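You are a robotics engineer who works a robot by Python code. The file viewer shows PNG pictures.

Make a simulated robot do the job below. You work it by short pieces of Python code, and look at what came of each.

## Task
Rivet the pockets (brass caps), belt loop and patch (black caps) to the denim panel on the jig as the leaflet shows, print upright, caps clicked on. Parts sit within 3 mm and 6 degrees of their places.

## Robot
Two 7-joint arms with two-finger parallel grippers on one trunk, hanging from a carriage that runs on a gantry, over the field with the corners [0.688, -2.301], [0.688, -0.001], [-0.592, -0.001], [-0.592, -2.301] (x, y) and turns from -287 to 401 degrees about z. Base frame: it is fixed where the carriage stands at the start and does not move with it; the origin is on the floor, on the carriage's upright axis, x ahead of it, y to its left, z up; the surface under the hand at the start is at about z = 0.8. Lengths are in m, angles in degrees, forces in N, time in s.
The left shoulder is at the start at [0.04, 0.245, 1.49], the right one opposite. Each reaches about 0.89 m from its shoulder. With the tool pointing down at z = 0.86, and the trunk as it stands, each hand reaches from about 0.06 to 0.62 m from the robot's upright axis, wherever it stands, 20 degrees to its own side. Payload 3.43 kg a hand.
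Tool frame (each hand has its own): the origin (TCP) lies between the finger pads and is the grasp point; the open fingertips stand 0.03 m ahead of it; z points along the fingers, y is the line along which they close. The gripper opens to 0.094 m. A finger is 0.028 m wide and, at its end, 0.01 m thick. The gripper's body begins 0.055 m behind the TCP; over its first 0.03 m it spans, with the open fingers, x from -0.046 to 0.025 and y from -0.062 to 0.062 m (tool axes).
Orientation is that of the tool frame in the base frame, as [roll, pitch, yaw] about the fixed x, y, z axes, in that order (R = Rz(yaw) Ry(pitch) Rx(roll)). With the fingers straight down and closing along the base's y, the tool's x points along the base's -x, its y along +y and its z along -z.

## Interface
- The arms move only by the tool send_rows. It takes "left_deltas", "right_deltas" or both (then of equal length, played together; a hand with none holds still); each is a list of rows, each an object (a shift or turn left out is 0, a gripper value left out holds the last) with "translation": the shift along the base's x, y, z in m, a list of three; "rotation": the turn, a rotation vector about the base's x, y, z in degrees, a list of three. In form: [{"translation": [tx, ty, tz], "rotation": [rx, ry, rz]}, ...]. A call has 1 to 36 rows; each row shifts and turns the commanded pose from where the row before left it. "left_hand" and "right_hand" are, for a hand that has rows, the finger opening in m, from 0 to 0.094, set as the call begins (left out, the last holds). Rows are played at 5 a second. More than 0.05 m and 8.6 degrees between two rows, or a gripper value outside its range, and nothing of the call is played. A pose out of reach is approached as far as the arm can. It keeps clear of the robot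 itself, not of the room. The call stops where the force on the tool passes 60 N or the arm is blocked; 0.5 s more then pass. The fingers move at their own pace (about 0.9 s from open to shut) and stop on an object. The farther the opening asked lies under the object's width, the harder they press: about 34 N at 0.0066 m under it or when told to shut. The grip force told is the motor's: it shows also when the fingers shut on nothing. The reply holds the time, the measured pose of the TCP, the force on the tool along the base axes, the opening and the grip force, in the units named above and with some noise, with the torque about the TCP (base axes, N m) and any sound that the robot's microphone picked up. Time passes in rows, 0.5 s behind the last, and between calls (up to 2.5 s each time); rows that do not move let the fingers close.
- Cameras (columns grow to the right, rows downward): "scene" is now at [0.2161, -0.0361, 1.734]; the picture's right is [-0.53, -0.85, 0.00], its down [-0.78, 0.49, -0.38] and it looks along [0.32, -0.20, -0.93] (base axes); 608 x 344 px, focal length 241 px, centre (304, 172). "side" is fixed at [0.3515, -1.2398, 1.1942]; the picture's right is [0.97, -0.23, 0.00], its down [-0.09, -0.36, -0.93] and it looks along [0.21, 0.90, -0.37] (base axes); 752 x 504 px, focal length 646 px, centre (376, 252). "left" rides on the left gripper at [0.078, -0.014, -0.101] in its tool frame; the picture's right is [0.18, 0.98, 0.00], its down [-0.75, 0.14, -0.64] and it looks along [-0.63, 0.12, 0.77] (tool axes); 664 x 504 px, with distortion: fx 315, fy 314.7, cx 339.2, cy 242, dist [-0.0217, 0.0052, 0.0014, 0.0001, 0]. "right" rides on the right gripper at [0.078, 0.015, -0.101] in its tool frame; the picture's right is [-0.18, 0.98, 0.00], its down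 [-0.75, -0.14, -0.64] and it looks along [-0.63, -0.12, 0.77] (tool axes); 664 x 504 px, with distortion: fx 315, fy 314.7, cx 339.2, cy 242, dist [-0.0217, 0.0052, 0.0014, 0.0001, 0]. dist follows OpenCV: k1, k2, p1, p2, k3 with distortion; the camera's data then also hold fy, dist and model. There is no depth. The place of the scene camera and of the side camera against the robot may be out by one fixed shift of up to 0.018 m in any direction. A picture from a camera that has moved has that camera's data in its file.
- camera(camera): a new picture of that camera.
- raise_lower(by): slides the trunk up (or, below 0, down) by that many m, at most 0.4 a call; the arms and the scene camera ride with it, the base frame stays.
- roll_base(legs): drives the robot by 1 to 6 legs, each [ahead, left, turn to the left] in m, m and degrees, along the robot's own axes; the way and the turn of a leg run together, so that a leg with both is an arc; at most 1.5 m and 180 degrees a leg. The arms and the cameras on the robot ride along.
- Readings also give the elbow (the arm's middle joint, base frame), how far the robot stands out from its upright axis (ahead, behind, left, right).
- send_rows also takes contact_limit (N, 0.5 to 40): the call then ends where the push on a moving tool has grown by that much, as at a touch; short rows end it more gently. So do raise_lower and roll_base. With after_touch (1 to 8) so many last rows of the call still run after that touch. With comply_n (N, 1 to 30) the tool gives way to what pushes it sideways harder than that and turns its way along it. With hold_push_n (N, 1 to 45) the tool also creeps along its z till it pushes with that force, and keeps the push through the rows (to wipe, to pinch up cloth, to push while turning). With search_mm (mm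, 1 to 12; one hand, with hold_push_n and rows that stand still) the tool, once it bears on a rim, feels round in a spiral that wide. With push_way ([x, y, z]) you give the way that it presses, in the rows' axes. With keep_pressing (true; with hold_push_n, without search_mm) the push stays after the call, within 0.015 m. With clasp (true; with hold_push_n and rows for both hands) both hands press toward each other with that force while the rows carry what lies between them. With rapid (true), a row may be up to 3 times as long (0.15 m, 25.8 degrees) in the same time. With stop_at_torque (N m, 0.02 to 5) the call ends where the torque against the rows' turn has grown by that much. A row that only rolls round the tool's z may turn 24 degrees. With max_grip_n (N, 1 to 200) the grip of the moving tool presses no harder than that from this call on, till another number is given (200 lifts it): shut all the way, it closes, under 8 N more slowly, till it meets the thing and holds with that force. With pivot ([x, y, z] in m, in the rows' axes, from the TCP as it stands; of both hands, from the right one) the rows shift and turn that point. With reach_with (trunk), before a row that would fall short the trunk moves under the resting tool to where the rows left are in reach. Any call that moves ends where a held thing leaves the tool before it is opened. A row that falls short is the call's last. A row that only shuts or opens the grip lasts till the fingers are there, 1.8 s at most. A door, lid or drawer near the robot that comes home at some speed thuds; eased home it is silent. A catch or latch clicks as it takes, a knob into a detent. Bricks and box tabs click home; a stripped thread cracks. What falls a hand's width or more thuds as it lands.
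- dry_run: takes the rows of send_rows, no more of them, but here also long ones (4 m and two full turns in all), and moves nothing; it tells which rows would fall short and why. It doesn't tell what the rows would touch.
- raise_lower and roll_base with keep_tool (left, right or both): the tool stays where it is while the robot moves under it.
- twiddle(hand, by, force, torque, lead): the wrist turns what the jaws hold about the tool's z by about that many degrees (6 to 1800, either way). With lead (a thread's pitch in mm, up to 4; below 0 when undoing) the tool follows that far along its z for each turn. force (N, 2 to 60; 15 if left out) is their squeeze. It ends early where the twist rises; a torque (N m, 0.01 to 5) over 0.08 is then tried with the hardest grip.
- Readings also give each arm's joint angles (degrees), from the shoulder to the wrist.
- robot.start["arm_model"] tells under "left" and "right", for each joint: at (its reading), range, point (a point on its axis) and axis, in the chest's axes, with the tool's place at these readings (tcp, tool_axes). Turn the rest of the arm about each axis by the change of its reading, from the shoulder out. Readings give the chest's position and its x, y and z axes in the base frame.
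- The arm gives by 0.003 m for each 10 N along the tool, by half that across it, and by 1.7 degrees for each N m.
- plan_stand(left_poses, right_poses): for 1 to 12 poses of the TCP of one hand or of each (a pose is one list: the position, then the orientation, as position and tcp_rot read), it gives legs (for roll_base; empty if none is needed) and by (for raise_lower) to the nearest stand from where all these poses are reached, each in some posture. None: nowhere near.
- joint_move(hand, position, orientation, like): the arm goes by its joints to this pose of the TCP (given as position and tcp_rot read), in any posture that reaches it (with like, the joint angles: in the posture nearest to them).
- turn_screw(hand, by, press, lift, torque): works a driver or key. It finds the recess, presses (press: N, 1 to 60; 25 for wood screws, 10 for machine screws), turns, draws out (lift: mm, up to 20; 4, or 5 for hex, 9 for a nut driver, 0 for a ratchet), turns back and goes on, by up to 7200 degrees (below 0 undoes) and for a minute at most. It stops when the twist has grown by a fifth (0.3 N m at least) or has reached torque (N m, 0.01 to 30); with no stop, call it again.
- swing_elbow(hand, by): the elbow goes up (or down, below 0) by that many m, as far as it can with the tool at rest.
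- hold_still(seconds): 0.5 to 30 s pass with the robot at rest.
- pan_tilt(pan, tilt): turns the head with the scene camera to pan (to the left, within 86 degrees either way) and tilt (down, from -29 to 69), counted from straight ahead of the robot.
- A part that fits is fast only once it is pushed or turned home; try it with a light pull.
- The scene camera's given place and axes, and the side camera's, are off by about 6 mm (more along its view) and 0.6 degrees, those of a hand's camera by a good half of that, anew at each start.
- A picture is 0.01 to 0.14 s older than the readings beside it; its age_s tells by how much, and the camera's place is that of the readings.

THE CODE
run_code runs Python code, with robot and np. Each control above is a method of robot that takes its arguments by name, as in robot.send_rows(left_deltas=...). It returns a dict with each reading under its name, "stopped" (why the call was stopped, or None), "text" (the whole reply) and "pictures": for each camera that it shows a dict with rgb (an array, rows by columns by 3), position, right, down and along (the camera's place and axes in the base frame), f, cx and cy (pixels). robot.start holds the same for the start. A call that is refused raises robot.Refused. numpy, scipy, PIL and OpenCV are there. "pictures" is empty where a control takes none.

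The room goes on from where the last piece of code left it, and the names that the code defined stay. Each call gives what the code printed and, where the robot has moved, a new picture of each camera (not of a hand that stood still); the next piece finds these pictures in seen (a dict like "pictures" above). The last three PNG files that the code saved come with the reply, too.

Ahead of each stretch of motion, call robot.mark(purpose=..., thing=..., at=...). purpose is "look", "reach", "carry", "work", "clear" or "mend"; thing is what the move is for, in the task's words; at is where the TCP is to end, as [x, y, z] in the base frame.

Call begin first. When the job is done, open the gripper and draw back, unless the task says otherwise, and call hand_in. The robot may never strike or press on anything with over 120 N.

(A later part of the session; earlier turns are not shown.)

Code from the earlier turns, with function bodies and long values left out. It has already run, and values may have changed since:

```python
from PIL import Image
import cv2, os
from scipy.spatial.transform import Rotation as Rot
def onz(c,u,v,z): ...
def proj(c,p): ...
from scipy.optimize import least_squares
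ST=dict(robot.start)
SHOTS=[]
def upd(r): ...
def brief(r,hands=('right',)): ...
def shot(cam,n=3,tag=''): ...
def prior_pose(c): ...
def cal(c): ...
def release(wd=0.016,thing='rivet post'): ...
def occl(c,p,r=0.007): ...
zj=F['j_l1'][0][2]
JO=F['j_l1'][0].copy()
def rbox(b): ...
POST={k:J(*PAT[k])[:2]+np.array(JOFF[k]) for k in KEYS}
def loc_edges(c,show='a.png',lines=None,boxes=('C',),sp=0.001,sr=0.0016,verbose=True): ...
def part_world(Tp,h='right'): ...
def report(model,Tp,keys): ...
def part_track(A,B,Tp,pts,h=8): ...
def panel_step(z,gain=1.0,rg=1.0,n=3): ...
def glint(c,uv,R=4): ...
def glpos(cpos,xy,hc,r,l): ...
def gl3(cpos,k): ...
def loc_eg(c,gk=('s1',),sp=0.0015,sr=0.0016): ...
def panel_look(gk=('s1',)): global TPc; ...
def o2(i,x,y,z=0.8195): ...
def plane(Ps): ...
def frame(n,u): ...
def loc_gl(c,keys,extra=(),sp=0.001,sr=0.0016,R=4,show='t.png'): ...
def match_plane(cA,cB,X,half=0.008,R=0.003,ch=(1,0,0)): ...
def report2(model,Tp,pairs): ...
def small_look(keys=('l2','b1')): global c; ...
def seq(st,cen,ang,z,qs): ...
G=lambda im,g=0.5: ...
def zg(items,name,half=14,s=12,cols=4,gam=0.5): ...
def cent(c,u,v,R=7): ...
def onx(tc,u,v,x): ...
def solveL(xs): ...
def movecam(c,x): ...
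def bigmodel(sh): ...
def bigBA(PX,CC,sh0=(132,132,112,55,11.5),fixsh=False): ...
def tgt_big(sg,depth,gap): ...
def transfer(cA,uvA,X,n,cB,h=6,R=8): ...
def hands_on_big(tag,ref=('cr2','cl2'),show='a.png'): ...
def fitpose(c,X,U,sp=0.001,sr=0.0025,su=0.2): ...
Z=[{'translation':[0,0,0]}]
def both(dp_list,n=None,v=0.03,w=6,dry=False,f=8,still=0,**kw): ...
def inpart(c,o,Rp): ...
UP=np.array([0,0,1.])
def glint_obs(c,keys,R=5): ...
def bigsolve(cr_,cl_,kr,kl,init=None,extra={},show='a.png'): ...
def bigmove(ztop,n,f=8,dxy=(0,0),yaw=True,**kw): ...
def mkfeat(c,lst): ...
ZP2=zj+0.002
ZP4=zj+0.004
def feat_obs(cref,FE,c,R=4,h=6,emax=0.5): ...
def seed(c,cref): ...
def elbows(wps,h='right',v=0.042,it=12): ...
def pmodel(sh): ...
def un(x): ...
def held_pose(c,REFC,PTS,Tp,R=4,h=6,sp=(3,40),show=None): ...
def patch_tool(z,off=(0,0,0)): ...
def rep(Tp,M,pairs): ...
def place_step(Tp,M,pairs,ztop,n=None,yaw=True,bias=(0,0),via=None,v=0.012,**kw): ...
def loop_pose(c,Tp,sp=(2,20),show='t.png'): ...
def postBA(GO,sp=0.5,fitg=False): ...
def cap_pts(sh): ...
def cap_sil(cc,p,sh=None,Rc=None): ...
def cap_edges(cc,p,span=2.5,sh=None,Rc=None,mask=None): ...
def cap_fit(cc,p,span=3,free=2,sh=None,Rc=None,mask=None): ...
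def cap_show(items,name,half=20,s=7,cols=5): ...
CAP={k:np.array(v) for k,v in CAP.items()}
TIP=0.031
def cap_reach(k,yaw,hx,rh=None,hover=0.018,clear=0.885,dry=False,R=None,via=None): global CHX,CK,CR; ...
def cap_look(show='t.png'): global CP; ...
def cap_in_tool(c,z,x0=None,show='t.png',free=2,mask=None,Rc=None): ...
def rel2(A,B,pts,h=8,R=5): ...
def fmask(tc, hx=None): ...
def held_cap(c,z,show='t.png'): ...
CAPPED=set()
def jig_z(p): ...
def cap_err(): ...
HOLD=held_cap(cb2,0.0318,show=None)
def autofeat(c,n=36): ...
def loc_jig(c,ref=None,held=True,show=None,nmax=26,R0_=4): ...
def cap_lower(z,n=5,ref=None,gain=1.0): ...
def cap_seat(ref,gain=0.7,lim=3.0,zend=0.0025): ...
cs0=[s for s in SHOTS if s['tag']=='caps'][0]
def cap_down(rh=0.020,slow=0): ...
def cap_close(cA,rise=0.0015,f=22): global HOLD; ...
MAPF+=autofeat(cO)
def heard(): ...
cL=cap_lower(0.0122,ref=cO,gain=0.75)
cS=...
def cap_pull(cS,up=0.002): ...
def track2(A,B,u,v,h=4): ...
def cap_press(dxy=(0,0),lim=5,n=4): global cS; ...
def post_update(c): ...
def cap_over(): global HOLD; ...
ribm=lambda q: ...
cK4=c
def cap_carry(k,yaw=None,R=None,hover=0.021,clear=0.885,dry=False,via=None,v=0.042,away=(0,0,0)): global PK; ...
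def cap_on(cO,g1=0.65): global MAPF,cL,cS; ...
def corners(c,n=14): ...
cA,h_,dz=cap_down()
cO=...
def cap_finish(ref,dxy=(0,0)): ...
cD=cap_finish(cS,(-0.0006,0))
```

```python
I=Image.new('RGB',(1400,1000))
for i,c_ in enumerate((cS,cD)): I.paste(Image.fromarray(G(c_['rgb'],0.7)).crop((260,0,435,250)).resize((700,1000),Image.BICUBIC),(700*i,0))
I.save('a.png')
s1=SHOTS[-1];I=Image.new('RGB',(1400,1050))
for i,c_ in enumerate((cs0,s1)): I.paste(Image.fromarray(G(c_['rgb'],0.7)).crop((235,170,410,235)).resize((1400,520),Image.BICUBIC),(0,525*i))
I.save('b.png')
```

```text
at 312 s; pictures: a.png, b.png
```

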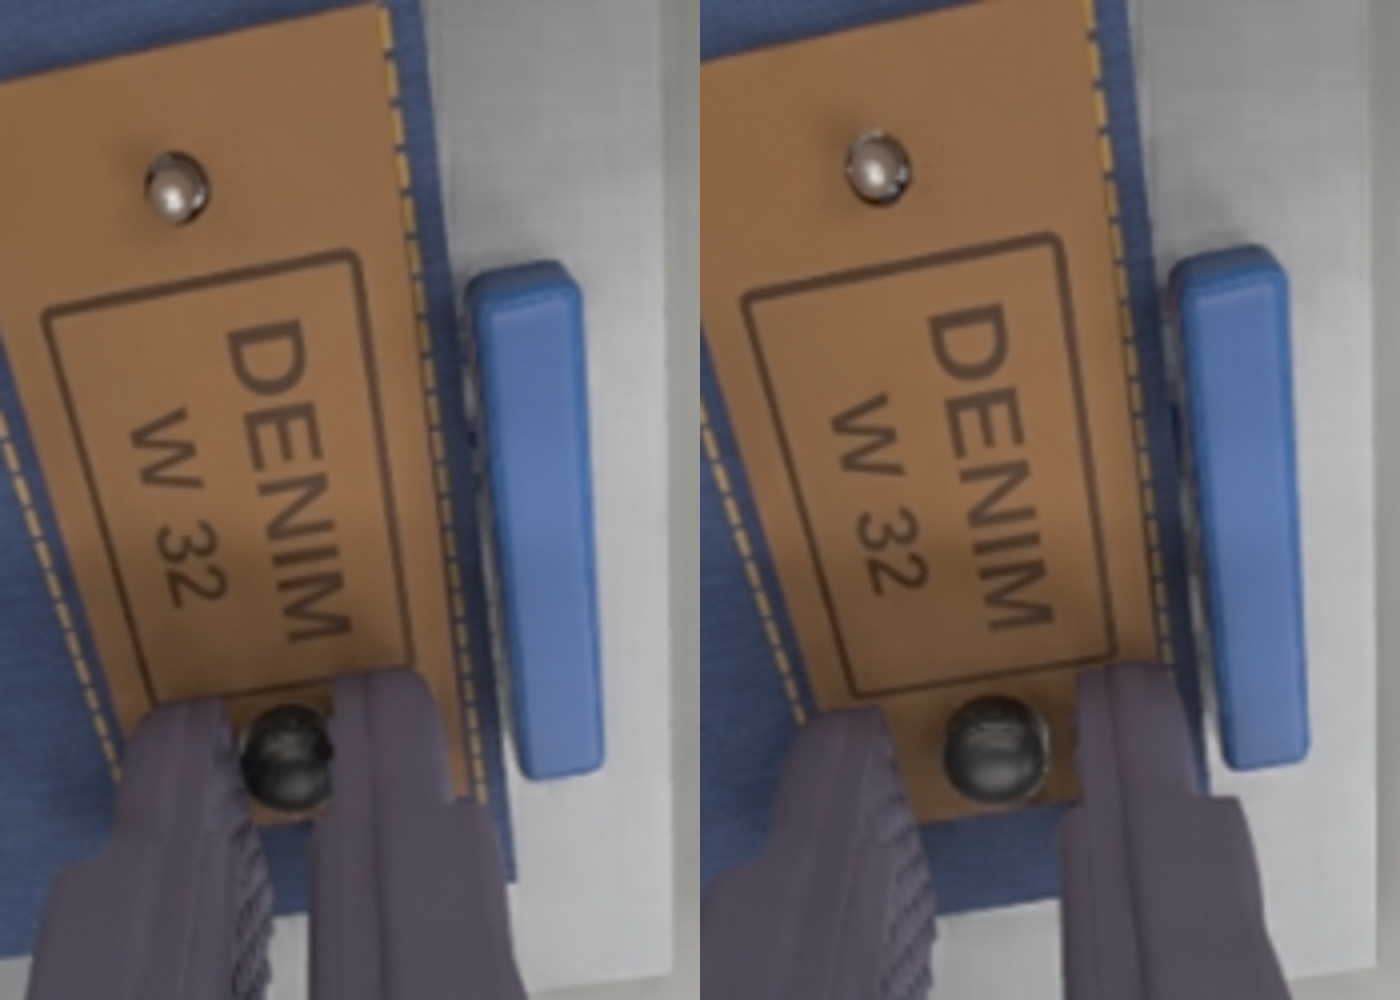

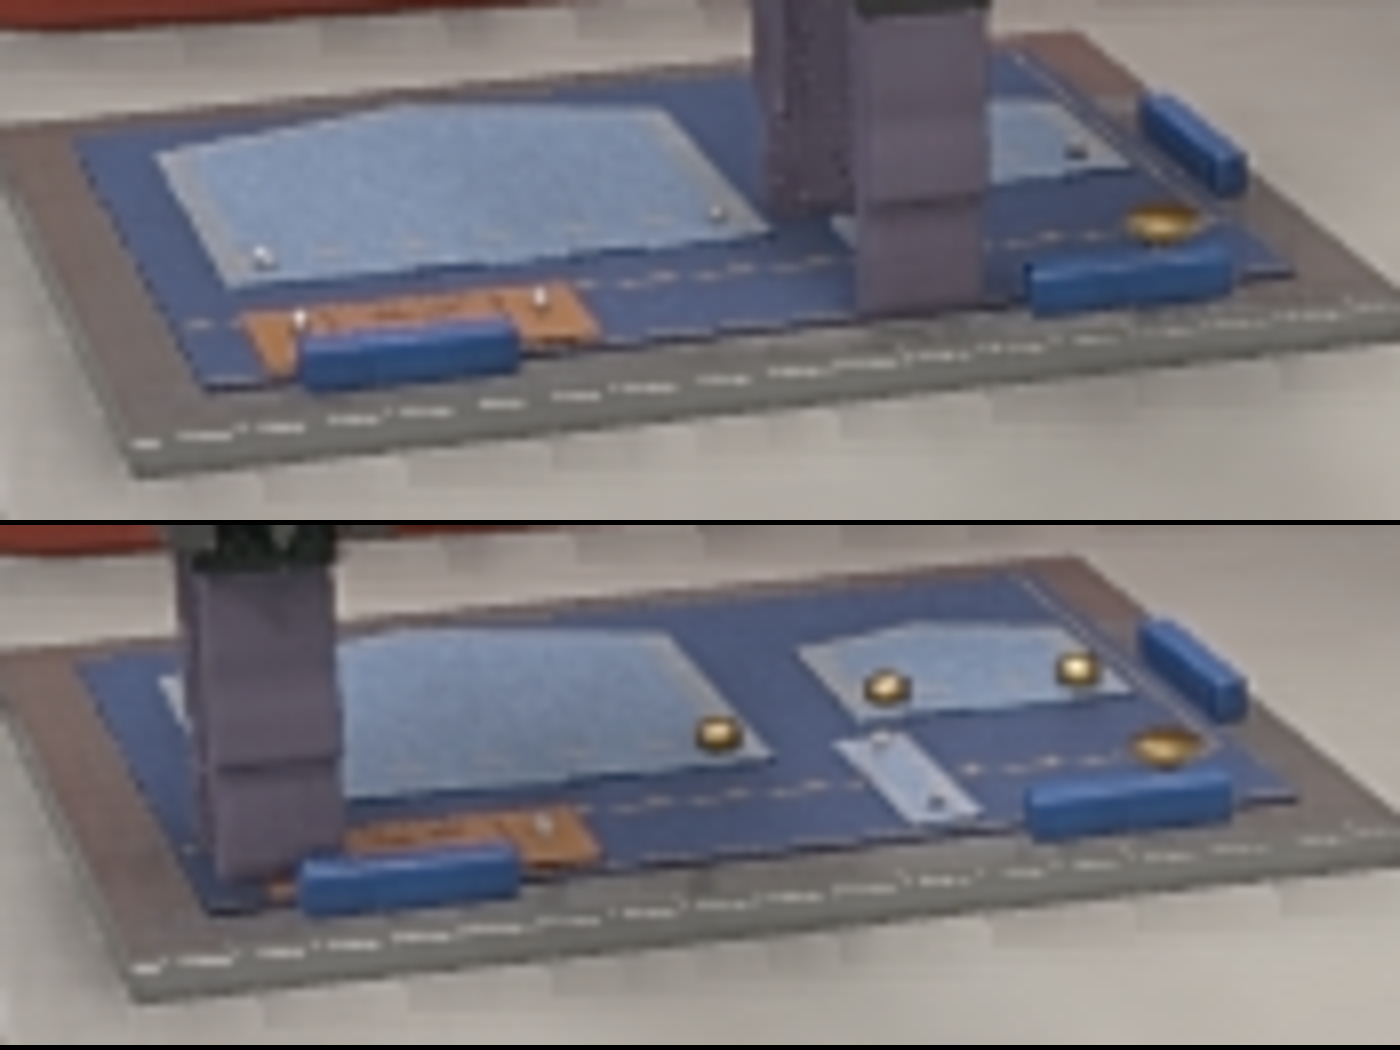

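```python
cap_reach('K3',100,0.005,dry=True)
c=cap_reach('K3',100,0.005)
```

```text
19 every row is in reach
max elbow x [ 0.515 -0.446  1.207  0.   ] end [ 0.431 -0.718  1.402  0.   ] [  7.  80. -87.  87. -10.  -7.   7.]
right t 316.3 p [0.477, -0.6914, 0.8507] rot [-179.7, 0.3, -79.8] F [0.1, 0.8, -1.0] w 0.0199 g 0.1 q [16.9, 80.0, -98.4, 86.7, -8.3, -6.2, 8.1]
   read-cmd [ 1.4  0.9 -3.1] [ 0.35 -0.24  0.2 ] elbow [0.4376, -0.7181, 1.4028]
K3 [ 0.4761 -0.6965  0.8038] vs map [-0.4  0.7  0. ] fit 0.31 in tool [ 4.46  1.8  47.97]
at 316 s; pictures: scene, right, side, t.png
```

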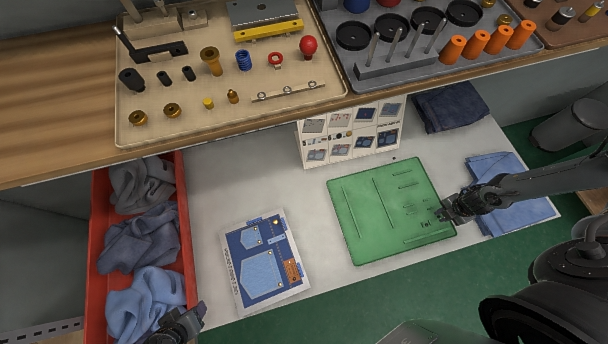

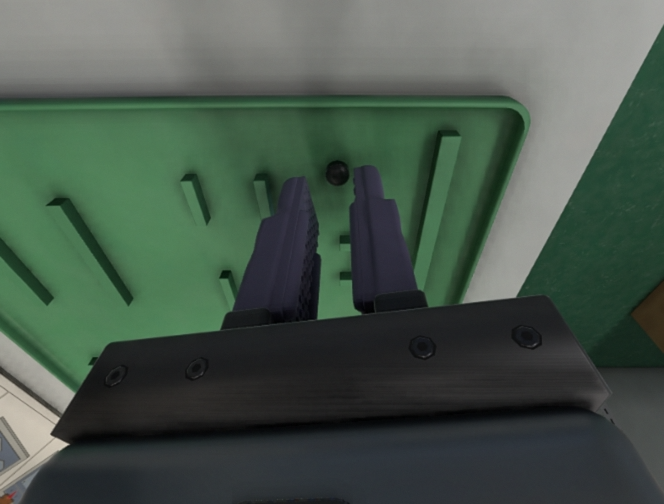

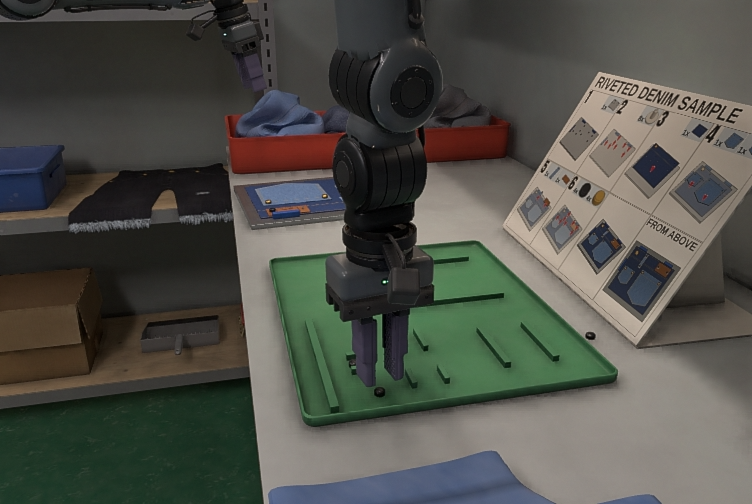

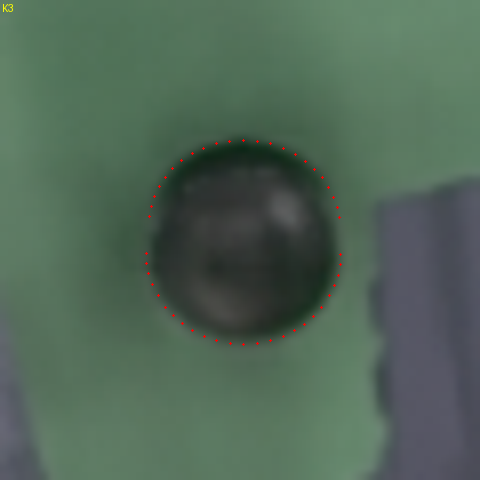

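```python
cA,h_,dz=cap_down()
if abs(dz)<0.0028 and abs(h_[1])<0.003 and ST['stopped']:
    cB=cap_close(cA,rise=0.0012)
    if 0.0100<ST['right_gripper_width']<0.0122: cap_carry('l1',95);cO=cap_over()
```

```text
right t 318.8 p [0.4746, -0.6919, 0.8344] rot [-179.7, 0.3, -79.8] F [0.0, -0.9, 0.0] w 0.0199 g 0.1 q [15.7, 76.9, -98.5, 82.9, -7.2, -5.4, 8.3]
STOPPED stopped in row 10 (right hand): the force on the tool changed by as much as was asked; the commanded pose now lies on the row's line, as far along as the tool got
10 rows; read-T [-0.5 -0.2 -0.4]
cap in tool [ 3.93 -0.93 31.  ] 0.21
right t 319.6 p [0.4751, -0.6912, 0.8357] rot [-179.7, 0.3, -79.8] F [-0.3, 0.3, -0.5] w 0.0111 g 22.2 q [15.8, 77.1, -98.4, 83.3, -7.4, -5.6, 8.3]
moved [0.22 0.74 1.01] n 13 rms 0.24 sd [0.03 0.03 0.05]
held cap [ 4.4   0.   32.11] [0.4, 0.3, 0.4, 0.5, 0.4, 0.2, 0.2, 0.2, 0.3, 0.3, 0.3, 0.3, 0.3, 0.3, 0.3, 0.1, 0.1, 0.3, 0.4, 0.5]
right t 323.7 p [0.5647, -0.101, 0.8639] rot [180.0, -0.3, -85.0] F [0.0, -0.3, 1.0] w 0.011 g 22.1 q [38.0, 10.9, -81.5, 69.1, -62.8, -44.7, 53.8]
   read-cmd [-2.6 -0.2 -1.1] [-0.3  -0.03 -0.  ] elbow [0.5403, -0.3794, 1.224]
held cap [ 4.37  0.   32.11] [0.4, 0.5, 0.5, 0.4, 0.2, 0.2, 0.3, 0.3, 0.1, 0.2, 0.2, 0.2, 0.1, 0.3, 0.3, 0.3, 0.2, 0.3, 0.3, 0.3]
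hold [ 4.4   0.   32.11] -> 4.37
loc [-0.7 -0.1 -0.8  2.7  1.8  4.6] {'p1': [-0.1, 0.0]} feat 26 med 0.36 bad 8
posts moved {'p1': [-0.04, -0.01]}
cap-post [-2.7  -0.74] rim over jig 19.99 tilt [0.09 0.12]
at 324 s; pictures: scene, right, side, t.png, a.png
```

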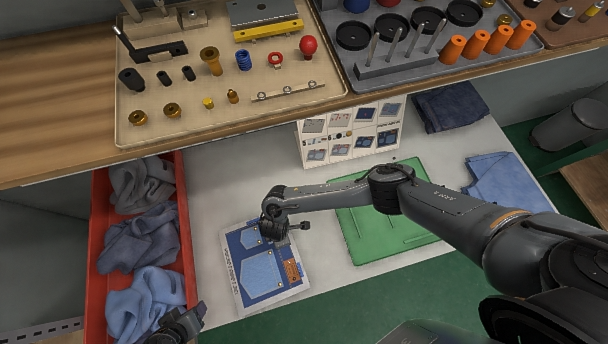

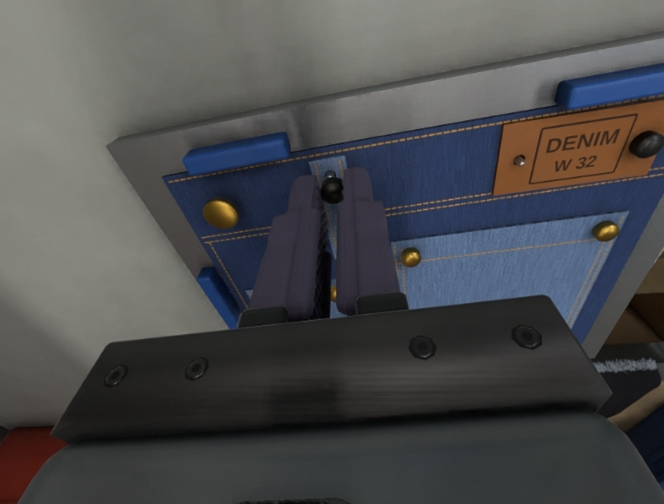

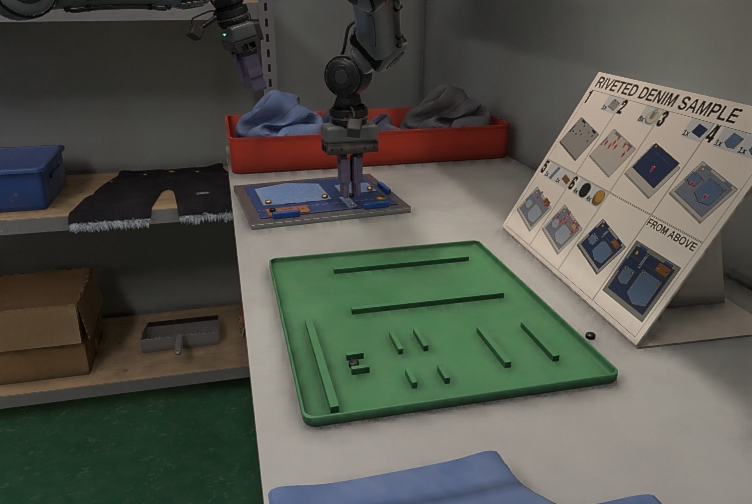

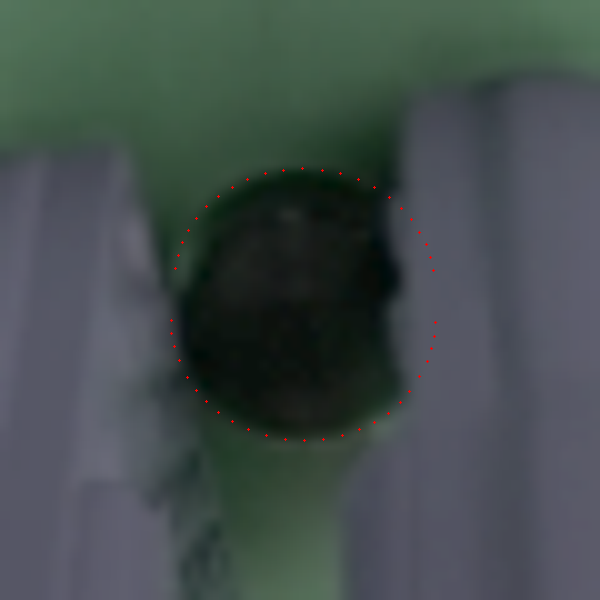

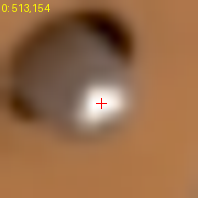

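```python
MAPALL=MAPF;MAPF=[m for m in MAPALL if abs(m[0][2]-ZP2)<1e-5];print(len(MAPF))
loc_jig(cO);cc=cal(cO);X=gl3(cc['position'],'l1');uv=proj(cc,X)[0];q,val=glint(cO,uv,3);print(uv,q,val,np.round((onz(cc,*q,X[2])-X)*1e3,2));cap_err()
zg([(G(cO['rgb'],0.5),331,180,[uv,q])],'a.png',half=22,s=20)
```

```text
47
loc [-0.9  0.1 -0.8  0.3  0.3  4. ] {'p1': [0.0, -0.1]} feat 17 med 0.12 bad 0
[328.27223663 176.9304529 ] [329.69278351 176.00824742] 171.33333333333334 [-0.74 -0.43  0.  ]
cap-post [-2.8  -0.63] rim over jig 20.01 tilt [0.   0.26]
at 324 s; pictures: a.png
```

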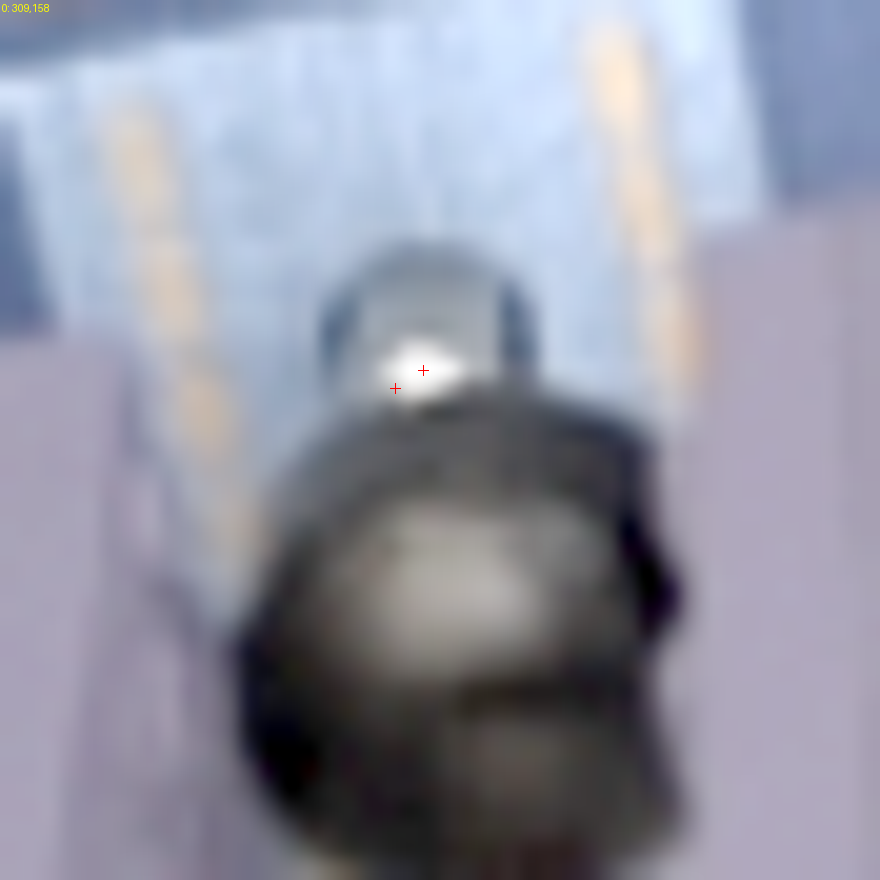

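```python
POST['l1']=POST['l1']+[-0.00074,-0.00028]
def cap_on(cO,g1=0.65,up=0.002):
    global MAPF,cL,cS
    MAPF=[m for m in MAPF if abs(m[0][2]-ZP2)<1e-5]+autofeat(cO)
    cL=cap_lower(0.0122,ref=cO,gain=g1);e,z=cap_err()
    if np.linalg.norm(e)>0.0016: print('not centred');return False
    cS=cap_seat(cL,gain=0.55,lim=4.0,zend=0.0005);hd=heard();print(hd)
    if not any('snap' in x for x in hd): return False
    cap_pull(cS,up=up);return True
ok=cap_on(cO,g1=0.6)
```

```text
cap-post [-2.06 -0.35] rim over jig 20.01 tilt [0.   0.26]
right t 324.8 p [0.5683, -0.1019, 0.8562] rot [180.0, -0.3, -85.0] F [1.0, 0.3, 0.5] w 0.011 g 21.4 q [38.0, 10.4, -82.0, 67.2, -61.3, -44.0, 52.2]
   read-cmd [ 2.5 -0.8  0.5] [-0.04 -0.03 -0.15] elbow [0.5394, -0.3752, 1.225]
loc [-1.   0.8 -0.3 -0.1  0.7  3. ] {'p1': [-0.2, -0.2]} feat 26 med 0.1 bad 1
cap-post [0.66 0.05] rim over jig 13.1 tilt [0.04 0.28]
cap-post [0.66 0.05] rim over jig 13.1 tilt [0.04 0.28]
cap-post [0.66 0.05] rim over jig 13.1 tilt [0.04 0.28]
right t 327.6 p [0.5677, -0.1016, 0.8476] rot [180.0, -0.2, -85.0] F [0.7, -0.2, 0.6] w 0.011 g 22.3 q [37.7, 9.8, -82.7, 65.3, -59.2, -43.4, 50.5]
STOPPED stopped in row 11 (right hand): the force on the tool changed by as much as was asked; the commanded pose now lies on the row's line, as far along as the tool got
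  > heard: snap
12 rows [-0.04, 0.01, 0.04]
loc [-1.4  1.1 -0.3 -0.2 -0.4  2.9] {'p1': [-0.1, -0.3]} feat 26 med 0.12 bad 2
cap-post [0.1  0.19] rim over jig 3.53 tilt [-0.01  0.21]
held cap [ 4.36  0.   32.11] [0.5, 0.7, 0.8, 0.8, 0.5, 0.3, 0.3, 0.3, 0.4, 0.6, 0.2, 0.2, 0.3, 0.3, 0.2, 0.2, 0.2, 0.2, 0.3, 0.3]
[ 4.36  0.   32.11]
['heard: snap']
F [-0.43, 0.15, -0.19] [-0.3, -0.1, 0.3] None []
hand rose (readings) 2.2 | cap against the denim [ 0.18 -0.59  0.87] tilt [ 0.63 -0.07 -0.03] n 12
side px {'corner p': [0.5, -0.86], 'corner button': [0.57, -0.85], 'button': [0.53, -0.73], 'jig': [-0.01, 0.0]}
at 329 s; pictures: scene, right, side, t.png
```

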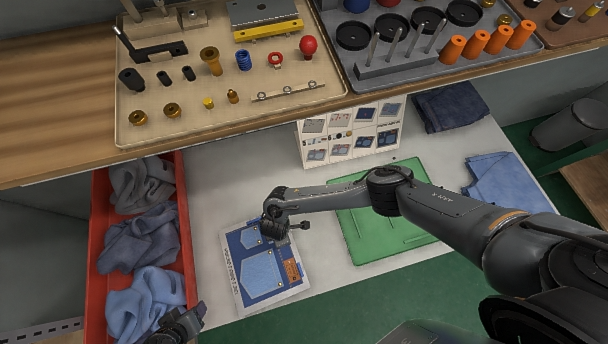

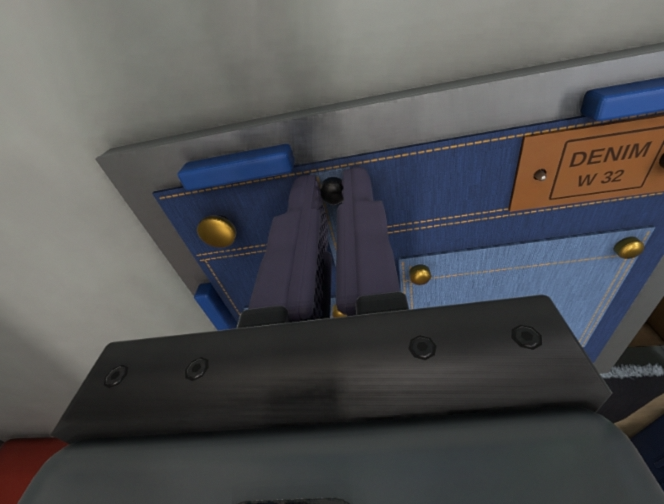

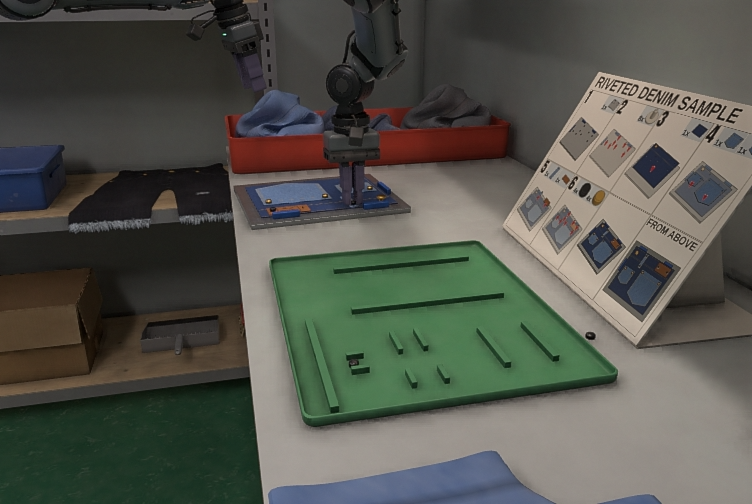

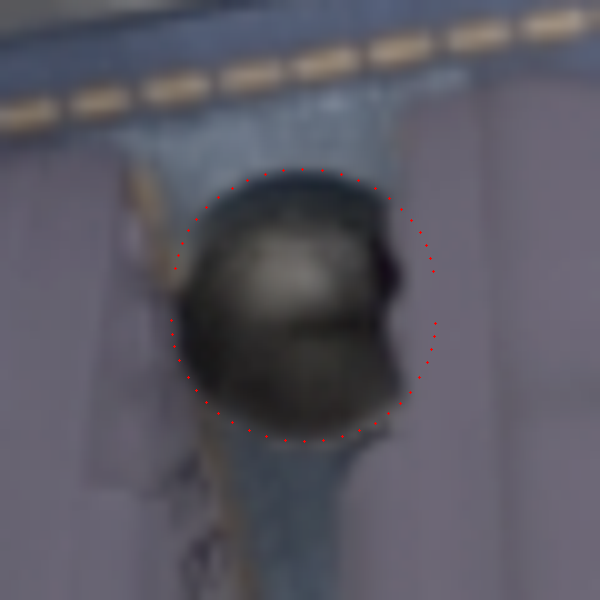

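```python
cD=cap_finish(cS,(-0.0009,0));post_update(cD)
cap_reach('K4',8,0.005,dry=True)
print(np.round(cap_fit(cal(cK4),CAP['K4'])[0],4))
```

```text
F [0.0, 0.3, 0.3] stopped in row 2 (right hand): the force on the tool changed by as much as was asked; the commanded pose now lies on the row's line, as far along as the tool got []
open 0.0199 None
loc [-1.4  0.5 -2.6  6.8  1.   0.8] {'l2': [0.1, 1.5], 'p1': [0.0, 0.9]} feat 26 med 0.14 bad 2
panel against start {'corner p': [0.83, -0.95], 'corner button': [0.77, -0.77], 'button': [0.64, -0.79], 'jig': [-0.02, 0.01]}
cap on post [ 0.2  -0.06] 0.24
posts moved {'l2': [-0.01, -1.11], 'p1': [0.15, -0.46]}
18 every row is in reach
max elbow x [ 0.548 -0.441  1.232  0.   ] end [ 0.538 -0.587  1.293  0.   ] [ 34.  48. -62.  33. -52.  -5.  72.]
[ 0.7529 -0.6358  0.7998]
at 330 s; pictures: scene, right, side
```

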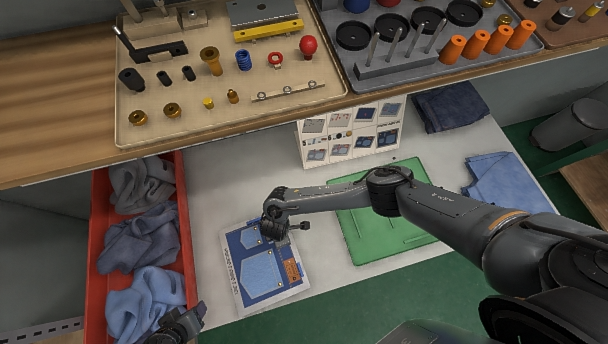

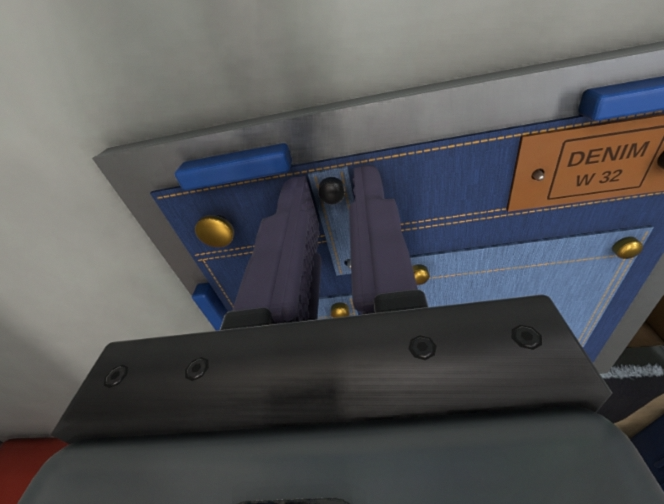

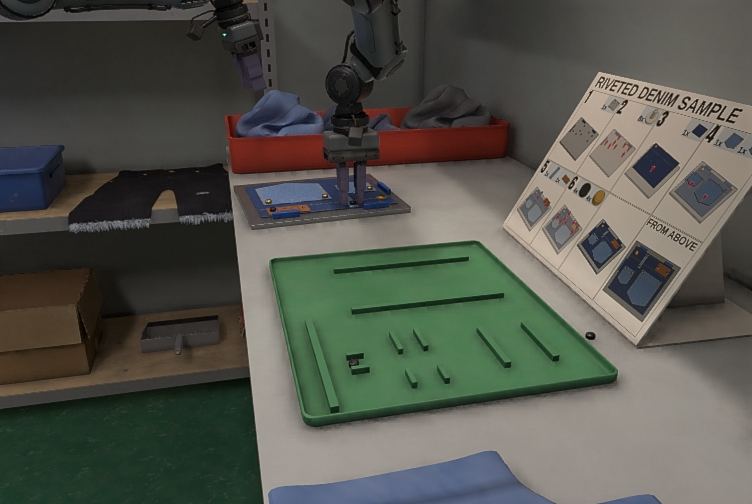

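```python
JFX=[(181,165,zj+0.011),(290,146,zj+0.011),(183,183,zj+0.011),(292,168,zj+0.011),(98,158,zj),(585,95,zj+0.011),(589,116,zj+0.011),(197,287,zj+0.011)]
zg([(c_['rgb'],u,v) for c_ in(cS,cD) for u,v,z in JFX],'a.png',half=12,s=7,cols=8)
cSj=dict(cS);cDj=dict(cD);x=rel2(cSj,cDj,JFX,h=7,R=5)
c0=cSj['ep']+cSj['eR']@HOLD;print('cap when snapped',np.round(c0,4),'seat by map',JO)
cc=cal(cDj)
for z in(0.0,0.001,0.0015,0.002):
    p,e,_=cap_fit(cc,c0+[0,0,z],span=3);print(z,np.round((p-c0)*1e3,2),round(e,2))
# the denim's own rise, from its stitches
cA_=cal(cSj);fe=[m for m in autofeat(cSj,60) if not occl(cD,m[0],0.006)];D=[]
for X,ca,uv in fe:
    q,e=transfer(cA_,uv,X,UP,cc,h=6,R=3)
    if e<0.4:D.append((X,q))
for sel,nm in((lambda X:abs(X[2]-ZP2)<1e-5,'panel'),):
    X=np.array([a for a,b in D if sel(a)]);U=np.array([b for a,b in D if sel(a)])
    s=least_squares(lambda x:(proj(cc,c0+(X-c0)@Rot.from_rotvec(x[3:]*1e-3).as_matrix().T+x[:3]*1e-3)-U).ravel(),np.zeros(6)+0.01,loss='cauchy',f_scale=0.2);print(nm,len(X),np.round(s.x[:3],2),np.round(np.degrees(s.x[3:]*1e-3),2),np.round(np.median(abs(s.fun)),2))
print('tips over jig',(cDj['ep'][2]-TIP-zj)*1e3,'cap in tool',np.round(cDj['eR'].T@(p-cDj['ep'])*1e3,2))
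```

```text
moved [ 0.03 -0.58  2.13] n 7 rms 0.21 sd [0.04 0.03 0.04]
cap when snapped [ 0.5671 -0.1053  0.8149] seat by map [ 0.56754014 -0.10545664  0.81139574]
0.0 [1.1  0.49 0.  ] 0.13
0.001 [ 1.   -0.05  1.  ] 0.19
0.0015 [ 0.95 -0.32  1.5 ] 0.23
0.002 [ 0.9  -0.58  2.  ] 0.27
panel 7 [ 0.82 -0.37  1.46] [-0.38 -0.01  0.2 ] 0.03
tips over jig 6.744936778910637 cap in tool [ 4.42 -0.84 32.24]
at 330 s; pictures: a.png
```

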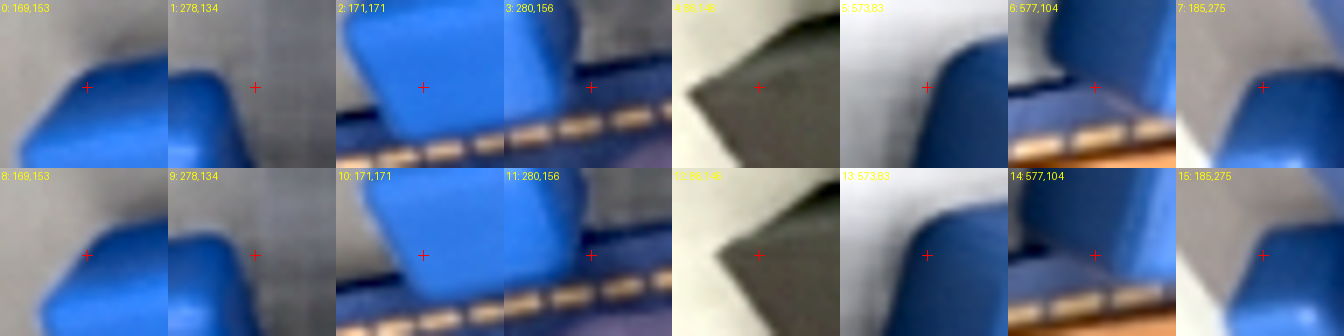

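```python
robot.mark(purpose='mend',thing='denim panel',at=[float(x) for x in cSj['ep']])
r=upd(robot.send_rows(right_deltas=[{'translation':[0,0.0004,0]}]+Z*2,right_hand=0.0,max_grip_n=15));brief(r)
def side_state():
    s1=shot('side',10,'state');print('panel against start',{nm:np.round(track2(cs0,s1,u,v),2).tolist() for nm,(u,v) in {'corner p':(262,217),'corner button':(394,204),'button':(380,198),'jig':(252,227)}.items()})
cM=shot('right',6,'mend grip');x=rel2(cSj,cM,JFX,h=7,R=5);side_state()
r=upd(robot.send_rows(right_deltas=[{'translation':[0,0,-0.0008]}]*5,contact_limit=3));brief(r)
cM=shot('right',6,'mend press');x=rel2(cSj,cM,JFX,h=7,R=5);side_state()
```

```text
right t 331.2 p [0.5675, -0.1013, 0.8495] rot [180.0, -0.2, -85.0] F [0.4, -0.3, -0.9] w 0.0109 g 15.3 q [37.7, 9.9, -82.4, 65.8, -59.7, -43.6, 50.8]
moved [-0.01  0.2   2.43] n 8 rms 0.33 sd [0.04 0.05 0.08]
panel against start {'corner p': [0.72, -0.09], 'corner button': [0.65, 0.02], 'button': [0.61, -0.06], 'jig': [-0.02, 0.0]}
right t 332.3 p [0.5675, -0.1012, 0.8493] rot [180.0, -0.2, -85.0] F [0.2, 0.0, 0.5] w 0.0109 g 15.1 q [37.7, 9.9, -82.4, 65.7, -59.7, -43.6, 50.8]
STOPPED stopped in row 3 (right hand): the force on the tool changed by as much as was asked; the commanded pose now lies on the row's line, as far along as the tool got
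moved [0.04 0.26 2.24] n 8 rms 0.32 sd [0.05 0.04 0.06]
panel against start {'corner p': [0.73, -0.09], 'corner button': [0.64, 0.02], 'button': [0.62, -0.06], 'jig': [-0.02, 0.0]}
at 332 s; pictures: scene, right, side
```

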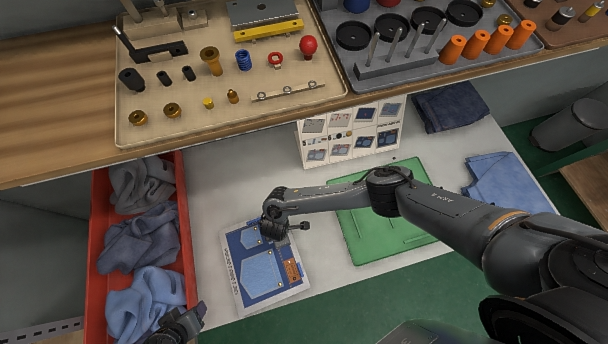

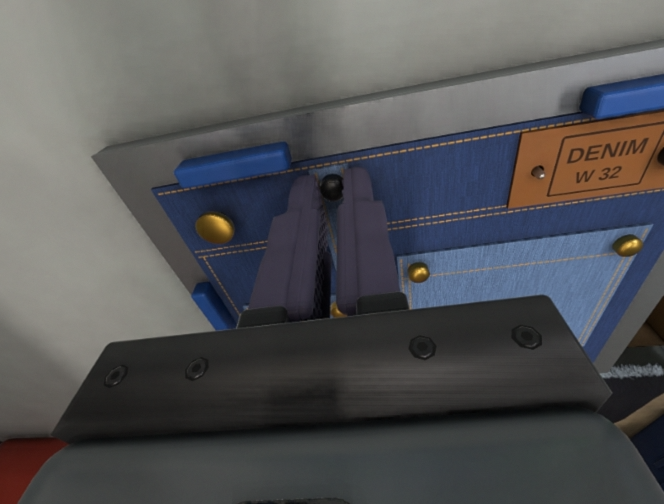

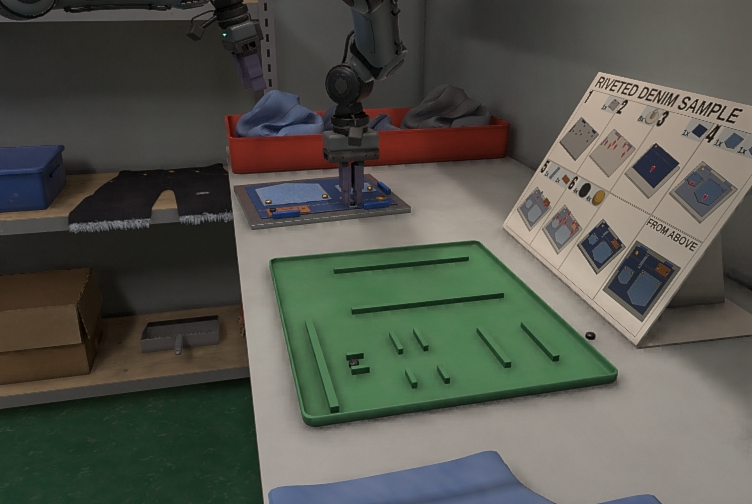

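```python
release(0.020,'black cap');side_state()
cD=shot('right',6,'l1 done2');MAPF=[m for m in MAPF if abs(m[0][2]-ZP2)<1e-5];loc_jig(cD,cS);post_update(cD)
CAP['K4']=np.array([0.7527,-0.6358,0.7998])
c=cap_reach('K4',8,0.005)
```

```text
open 0.0201 None
panel against start {'corner p': [0.71, -0.09], 'corner button': [0.66, 0.02], 'button': [0.62, -0.07], 'jig': [-0.02, 0.01]}
loc [-1.4  0.9 -0.9  0.3  0.7  1.4] {'l2': [0.1, -1.6], 'p1': [-0.9, -2.1]} feat 24 med 0.13 bad 0
posts moved {'l2': [0.15, 1.19], 'p1': [-0.72, 1.06]}
right t 337.2 p [0.7594, -0.6381, 0.849] rot [180.0, 0.2, -172.0] F [-0.5, -0.7, 0.2] w 0.0201 g 0.0 q [34.1, 46.8, -58.3, 30.9, -52.8, -5.8, 69.5]
   read-cmd [ 1.7 -3.  -0.8] [ 0.03 -0.2  -0.  ] elbow [0.5382, -0.5849, 1.2875]
K4 [ 0.7538 -0.6363  0.7998] vs map [ 1.1 -0.5  0. ] fit 0.23 in tool [ 5.3   2.19 49.41]
at 337 s; pictures: scene, right, side, t.png
```

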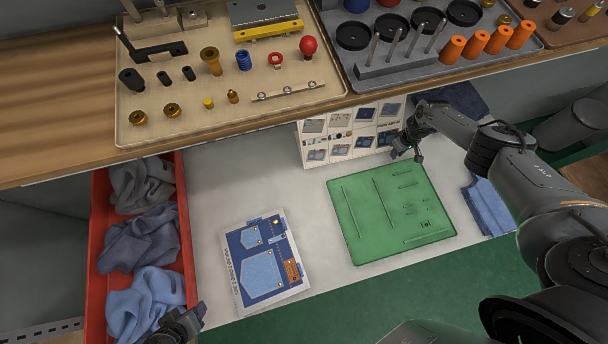

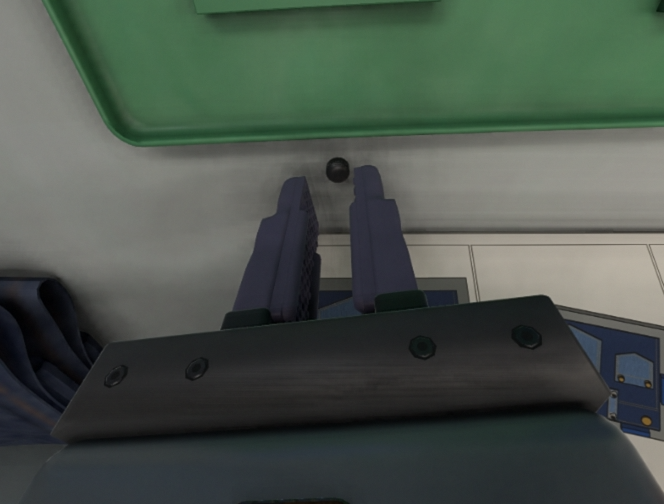

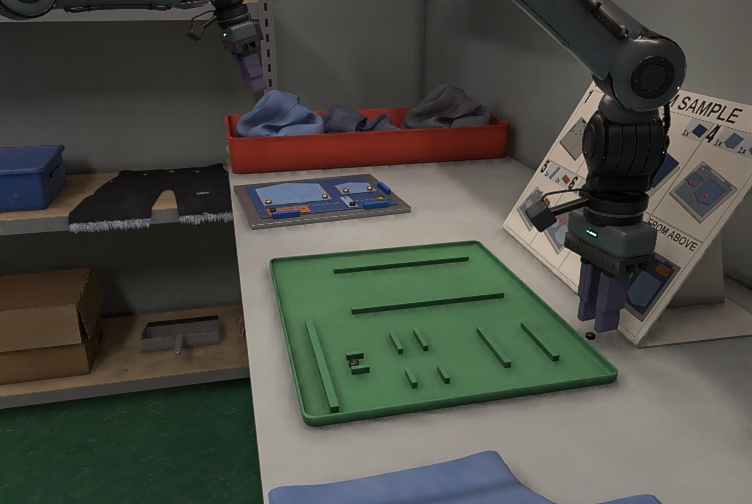

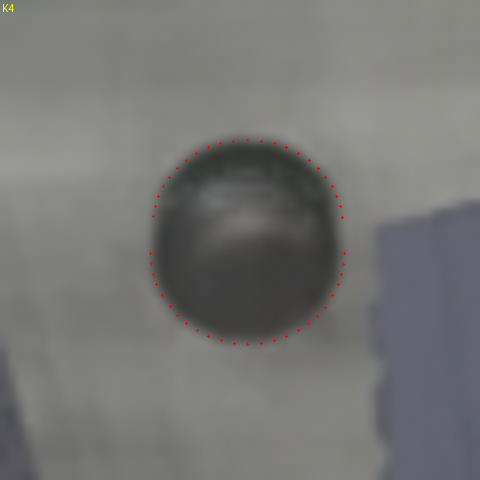

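```python
cA,h_,dz=cap_down()
print(ST['stopped'],h_,dz)
if ST['stopped'] and abs(dz)<0.0028:
    cB=cap_close(cA,rise=0.0012)
```

```text
right t 339.6 p [0.7574, -0.632, 0.8293] rot [180.0, 0.1, -172.0] F [0.4, 0.1, 0.5] w 0.0201 g 0.1 q [36.8, 40.7, -61.0, 19.2, -50.9, -2.3, 65.2]
STOPPED stopped in row 9 (right hand): the force on the tool changed by as much as was asked; the commanded pose now lies on the row's line, as far along as the tool got
11 rows; read-T [-1.2  3.7 -1.5]
cap in tool [ 4.15 -2.52 31.  ] 0.45
stopped in row 9 (right hand): the force on the tool changed by as much as was asked; the commanded pose now lies on the row's line, as far along as the tool got [ 0.00415356 -0.00252076  0.031     ] -0.001519262929598253
right t 340.8 p [0.7567, -0.6334, 0.8315] rot [180.0, 0.2, -172.0] F [-0.1, 0.0, -0.6] w 0.0111 g 17.2 q [36.4, 41.3, -60.6, 20.3, -51.0, -2.8, 65.6]
moved [-0.36 -0.15  1.36] n 3 rms 2.19 sd [0.09 0.21 0.24]
held cap [ 3.9   0.   32.46] [0.4, 0.4, 0.5, 0.5, 0.5, 0.5, 0.4, 0.5, 0.6, 0.6, 0.0, 0.0, 0.2, 0.2, 0.2, 0.3, 0.3, 0.3, 0.4, 0.4]
at 341 s; pictures: scene, right, side, t.png
```

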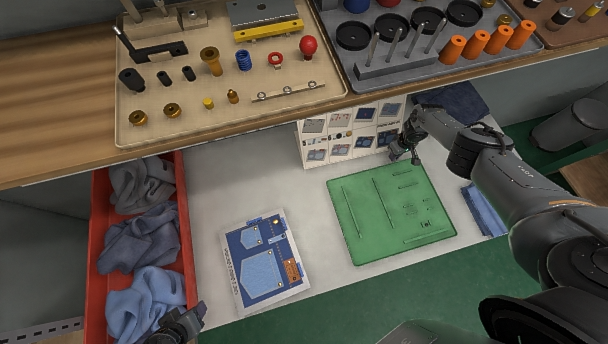

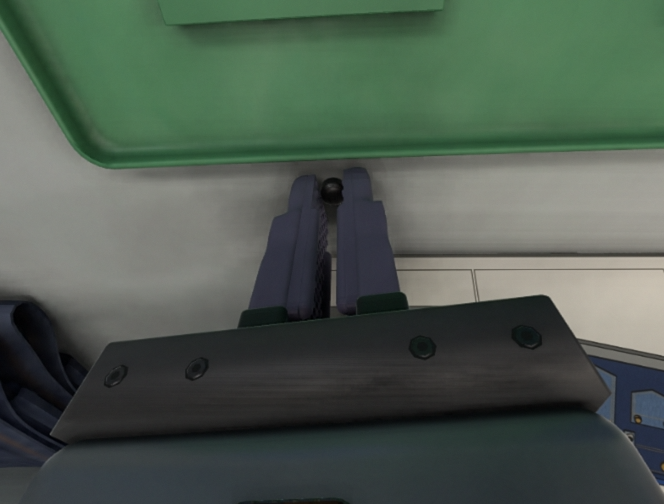

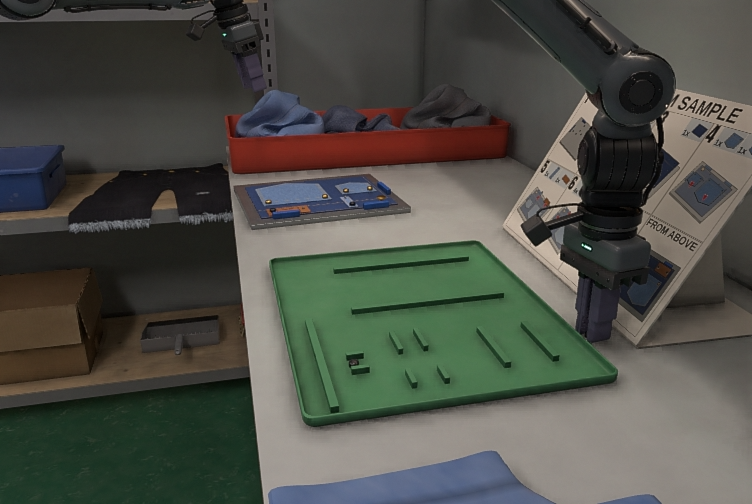

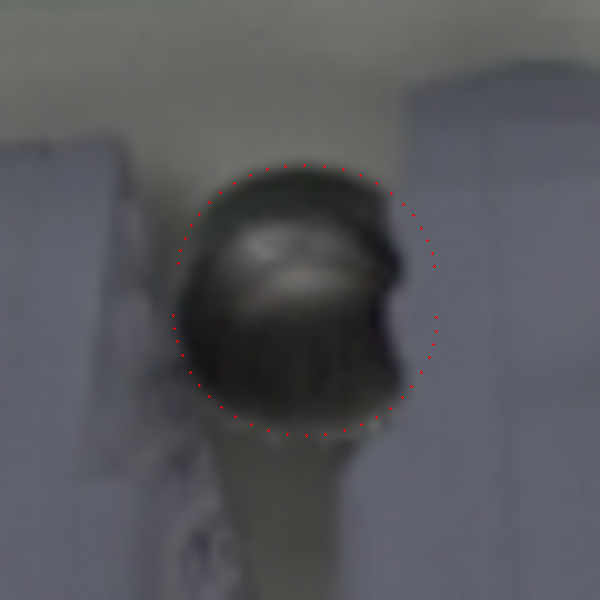

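```python
import inspect
cap_carry('p1',95,dry=True)
```

```text
19 every row is in reach
max elbow x [ 0.537 -0.581  1.286  0.   ] end [ 0.505 -0.392  1.199  0.   ] [ 30.  11. -82.  79. -64. -54.  61.]
at 341 s; pictures: scene, side
```

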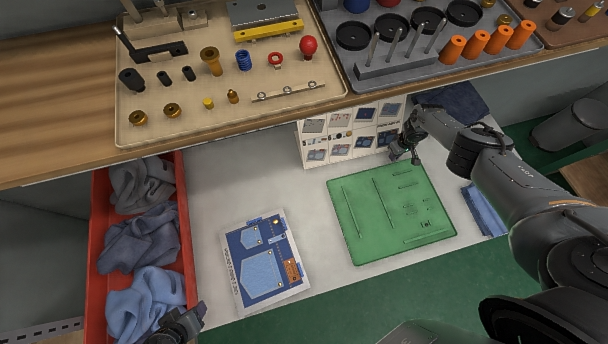

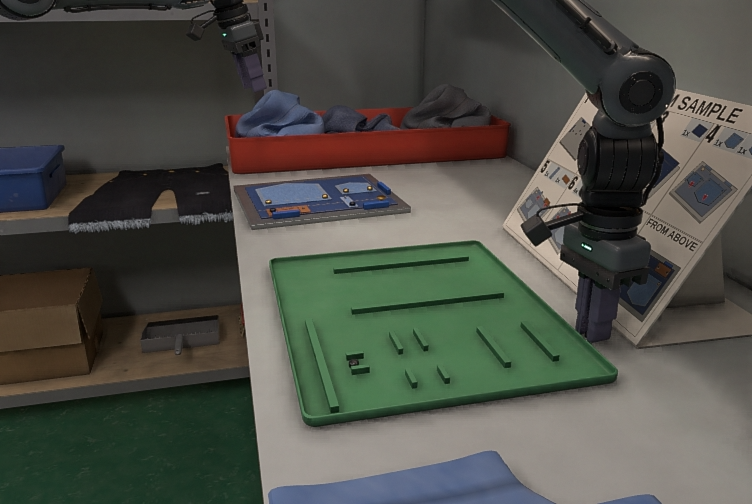

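```python
cap_carry('p1',95); cO=cap_over()
```

```text
right t 345.0 p [0.4721, -0.1019, 0.8665] rot [179.9, -0.2, -85.6] F [0.4, 0.3, 0.5] w 0.011 g 20.1 q [26.5, 11.5, -76.8, 79.9, -64.9, -58.3, 57.9]
   read-cmd [-2.  -1.7  1.1] [-0.21  0.08 -0.6 ] elbow [0.491, -0.3969, 1.1853]
held cap [ 3.8   0.   32.46] [0.6, 0.5, -0.9, -0.7, 0.2, 0.2, 0.0, 0.0, 0.6, 0.6, 0.1, 0.0, 0.1, -0.2, 0.0, 0.1, 0.1, 0.3, 0.2, 0.1]
hold [ 3.9   0.   32.46] -> 3.8
loc [-0.7  0.8  0.1  1.2  0.2  3.1] {'l2': [-0.6, 0.2], 'p1': [-0.6, 0.5]} feat 21 med 0.12 bad 1
posts moved {'l2': [-0.42, -0.09], 'p1': [-0.35, -0.23]}
cap-post [-1.9  -0.66] rim over jig 23.08 tilt [0.09 0.1 ]
at 345 s; pictures: scene, right, side, a.png
```

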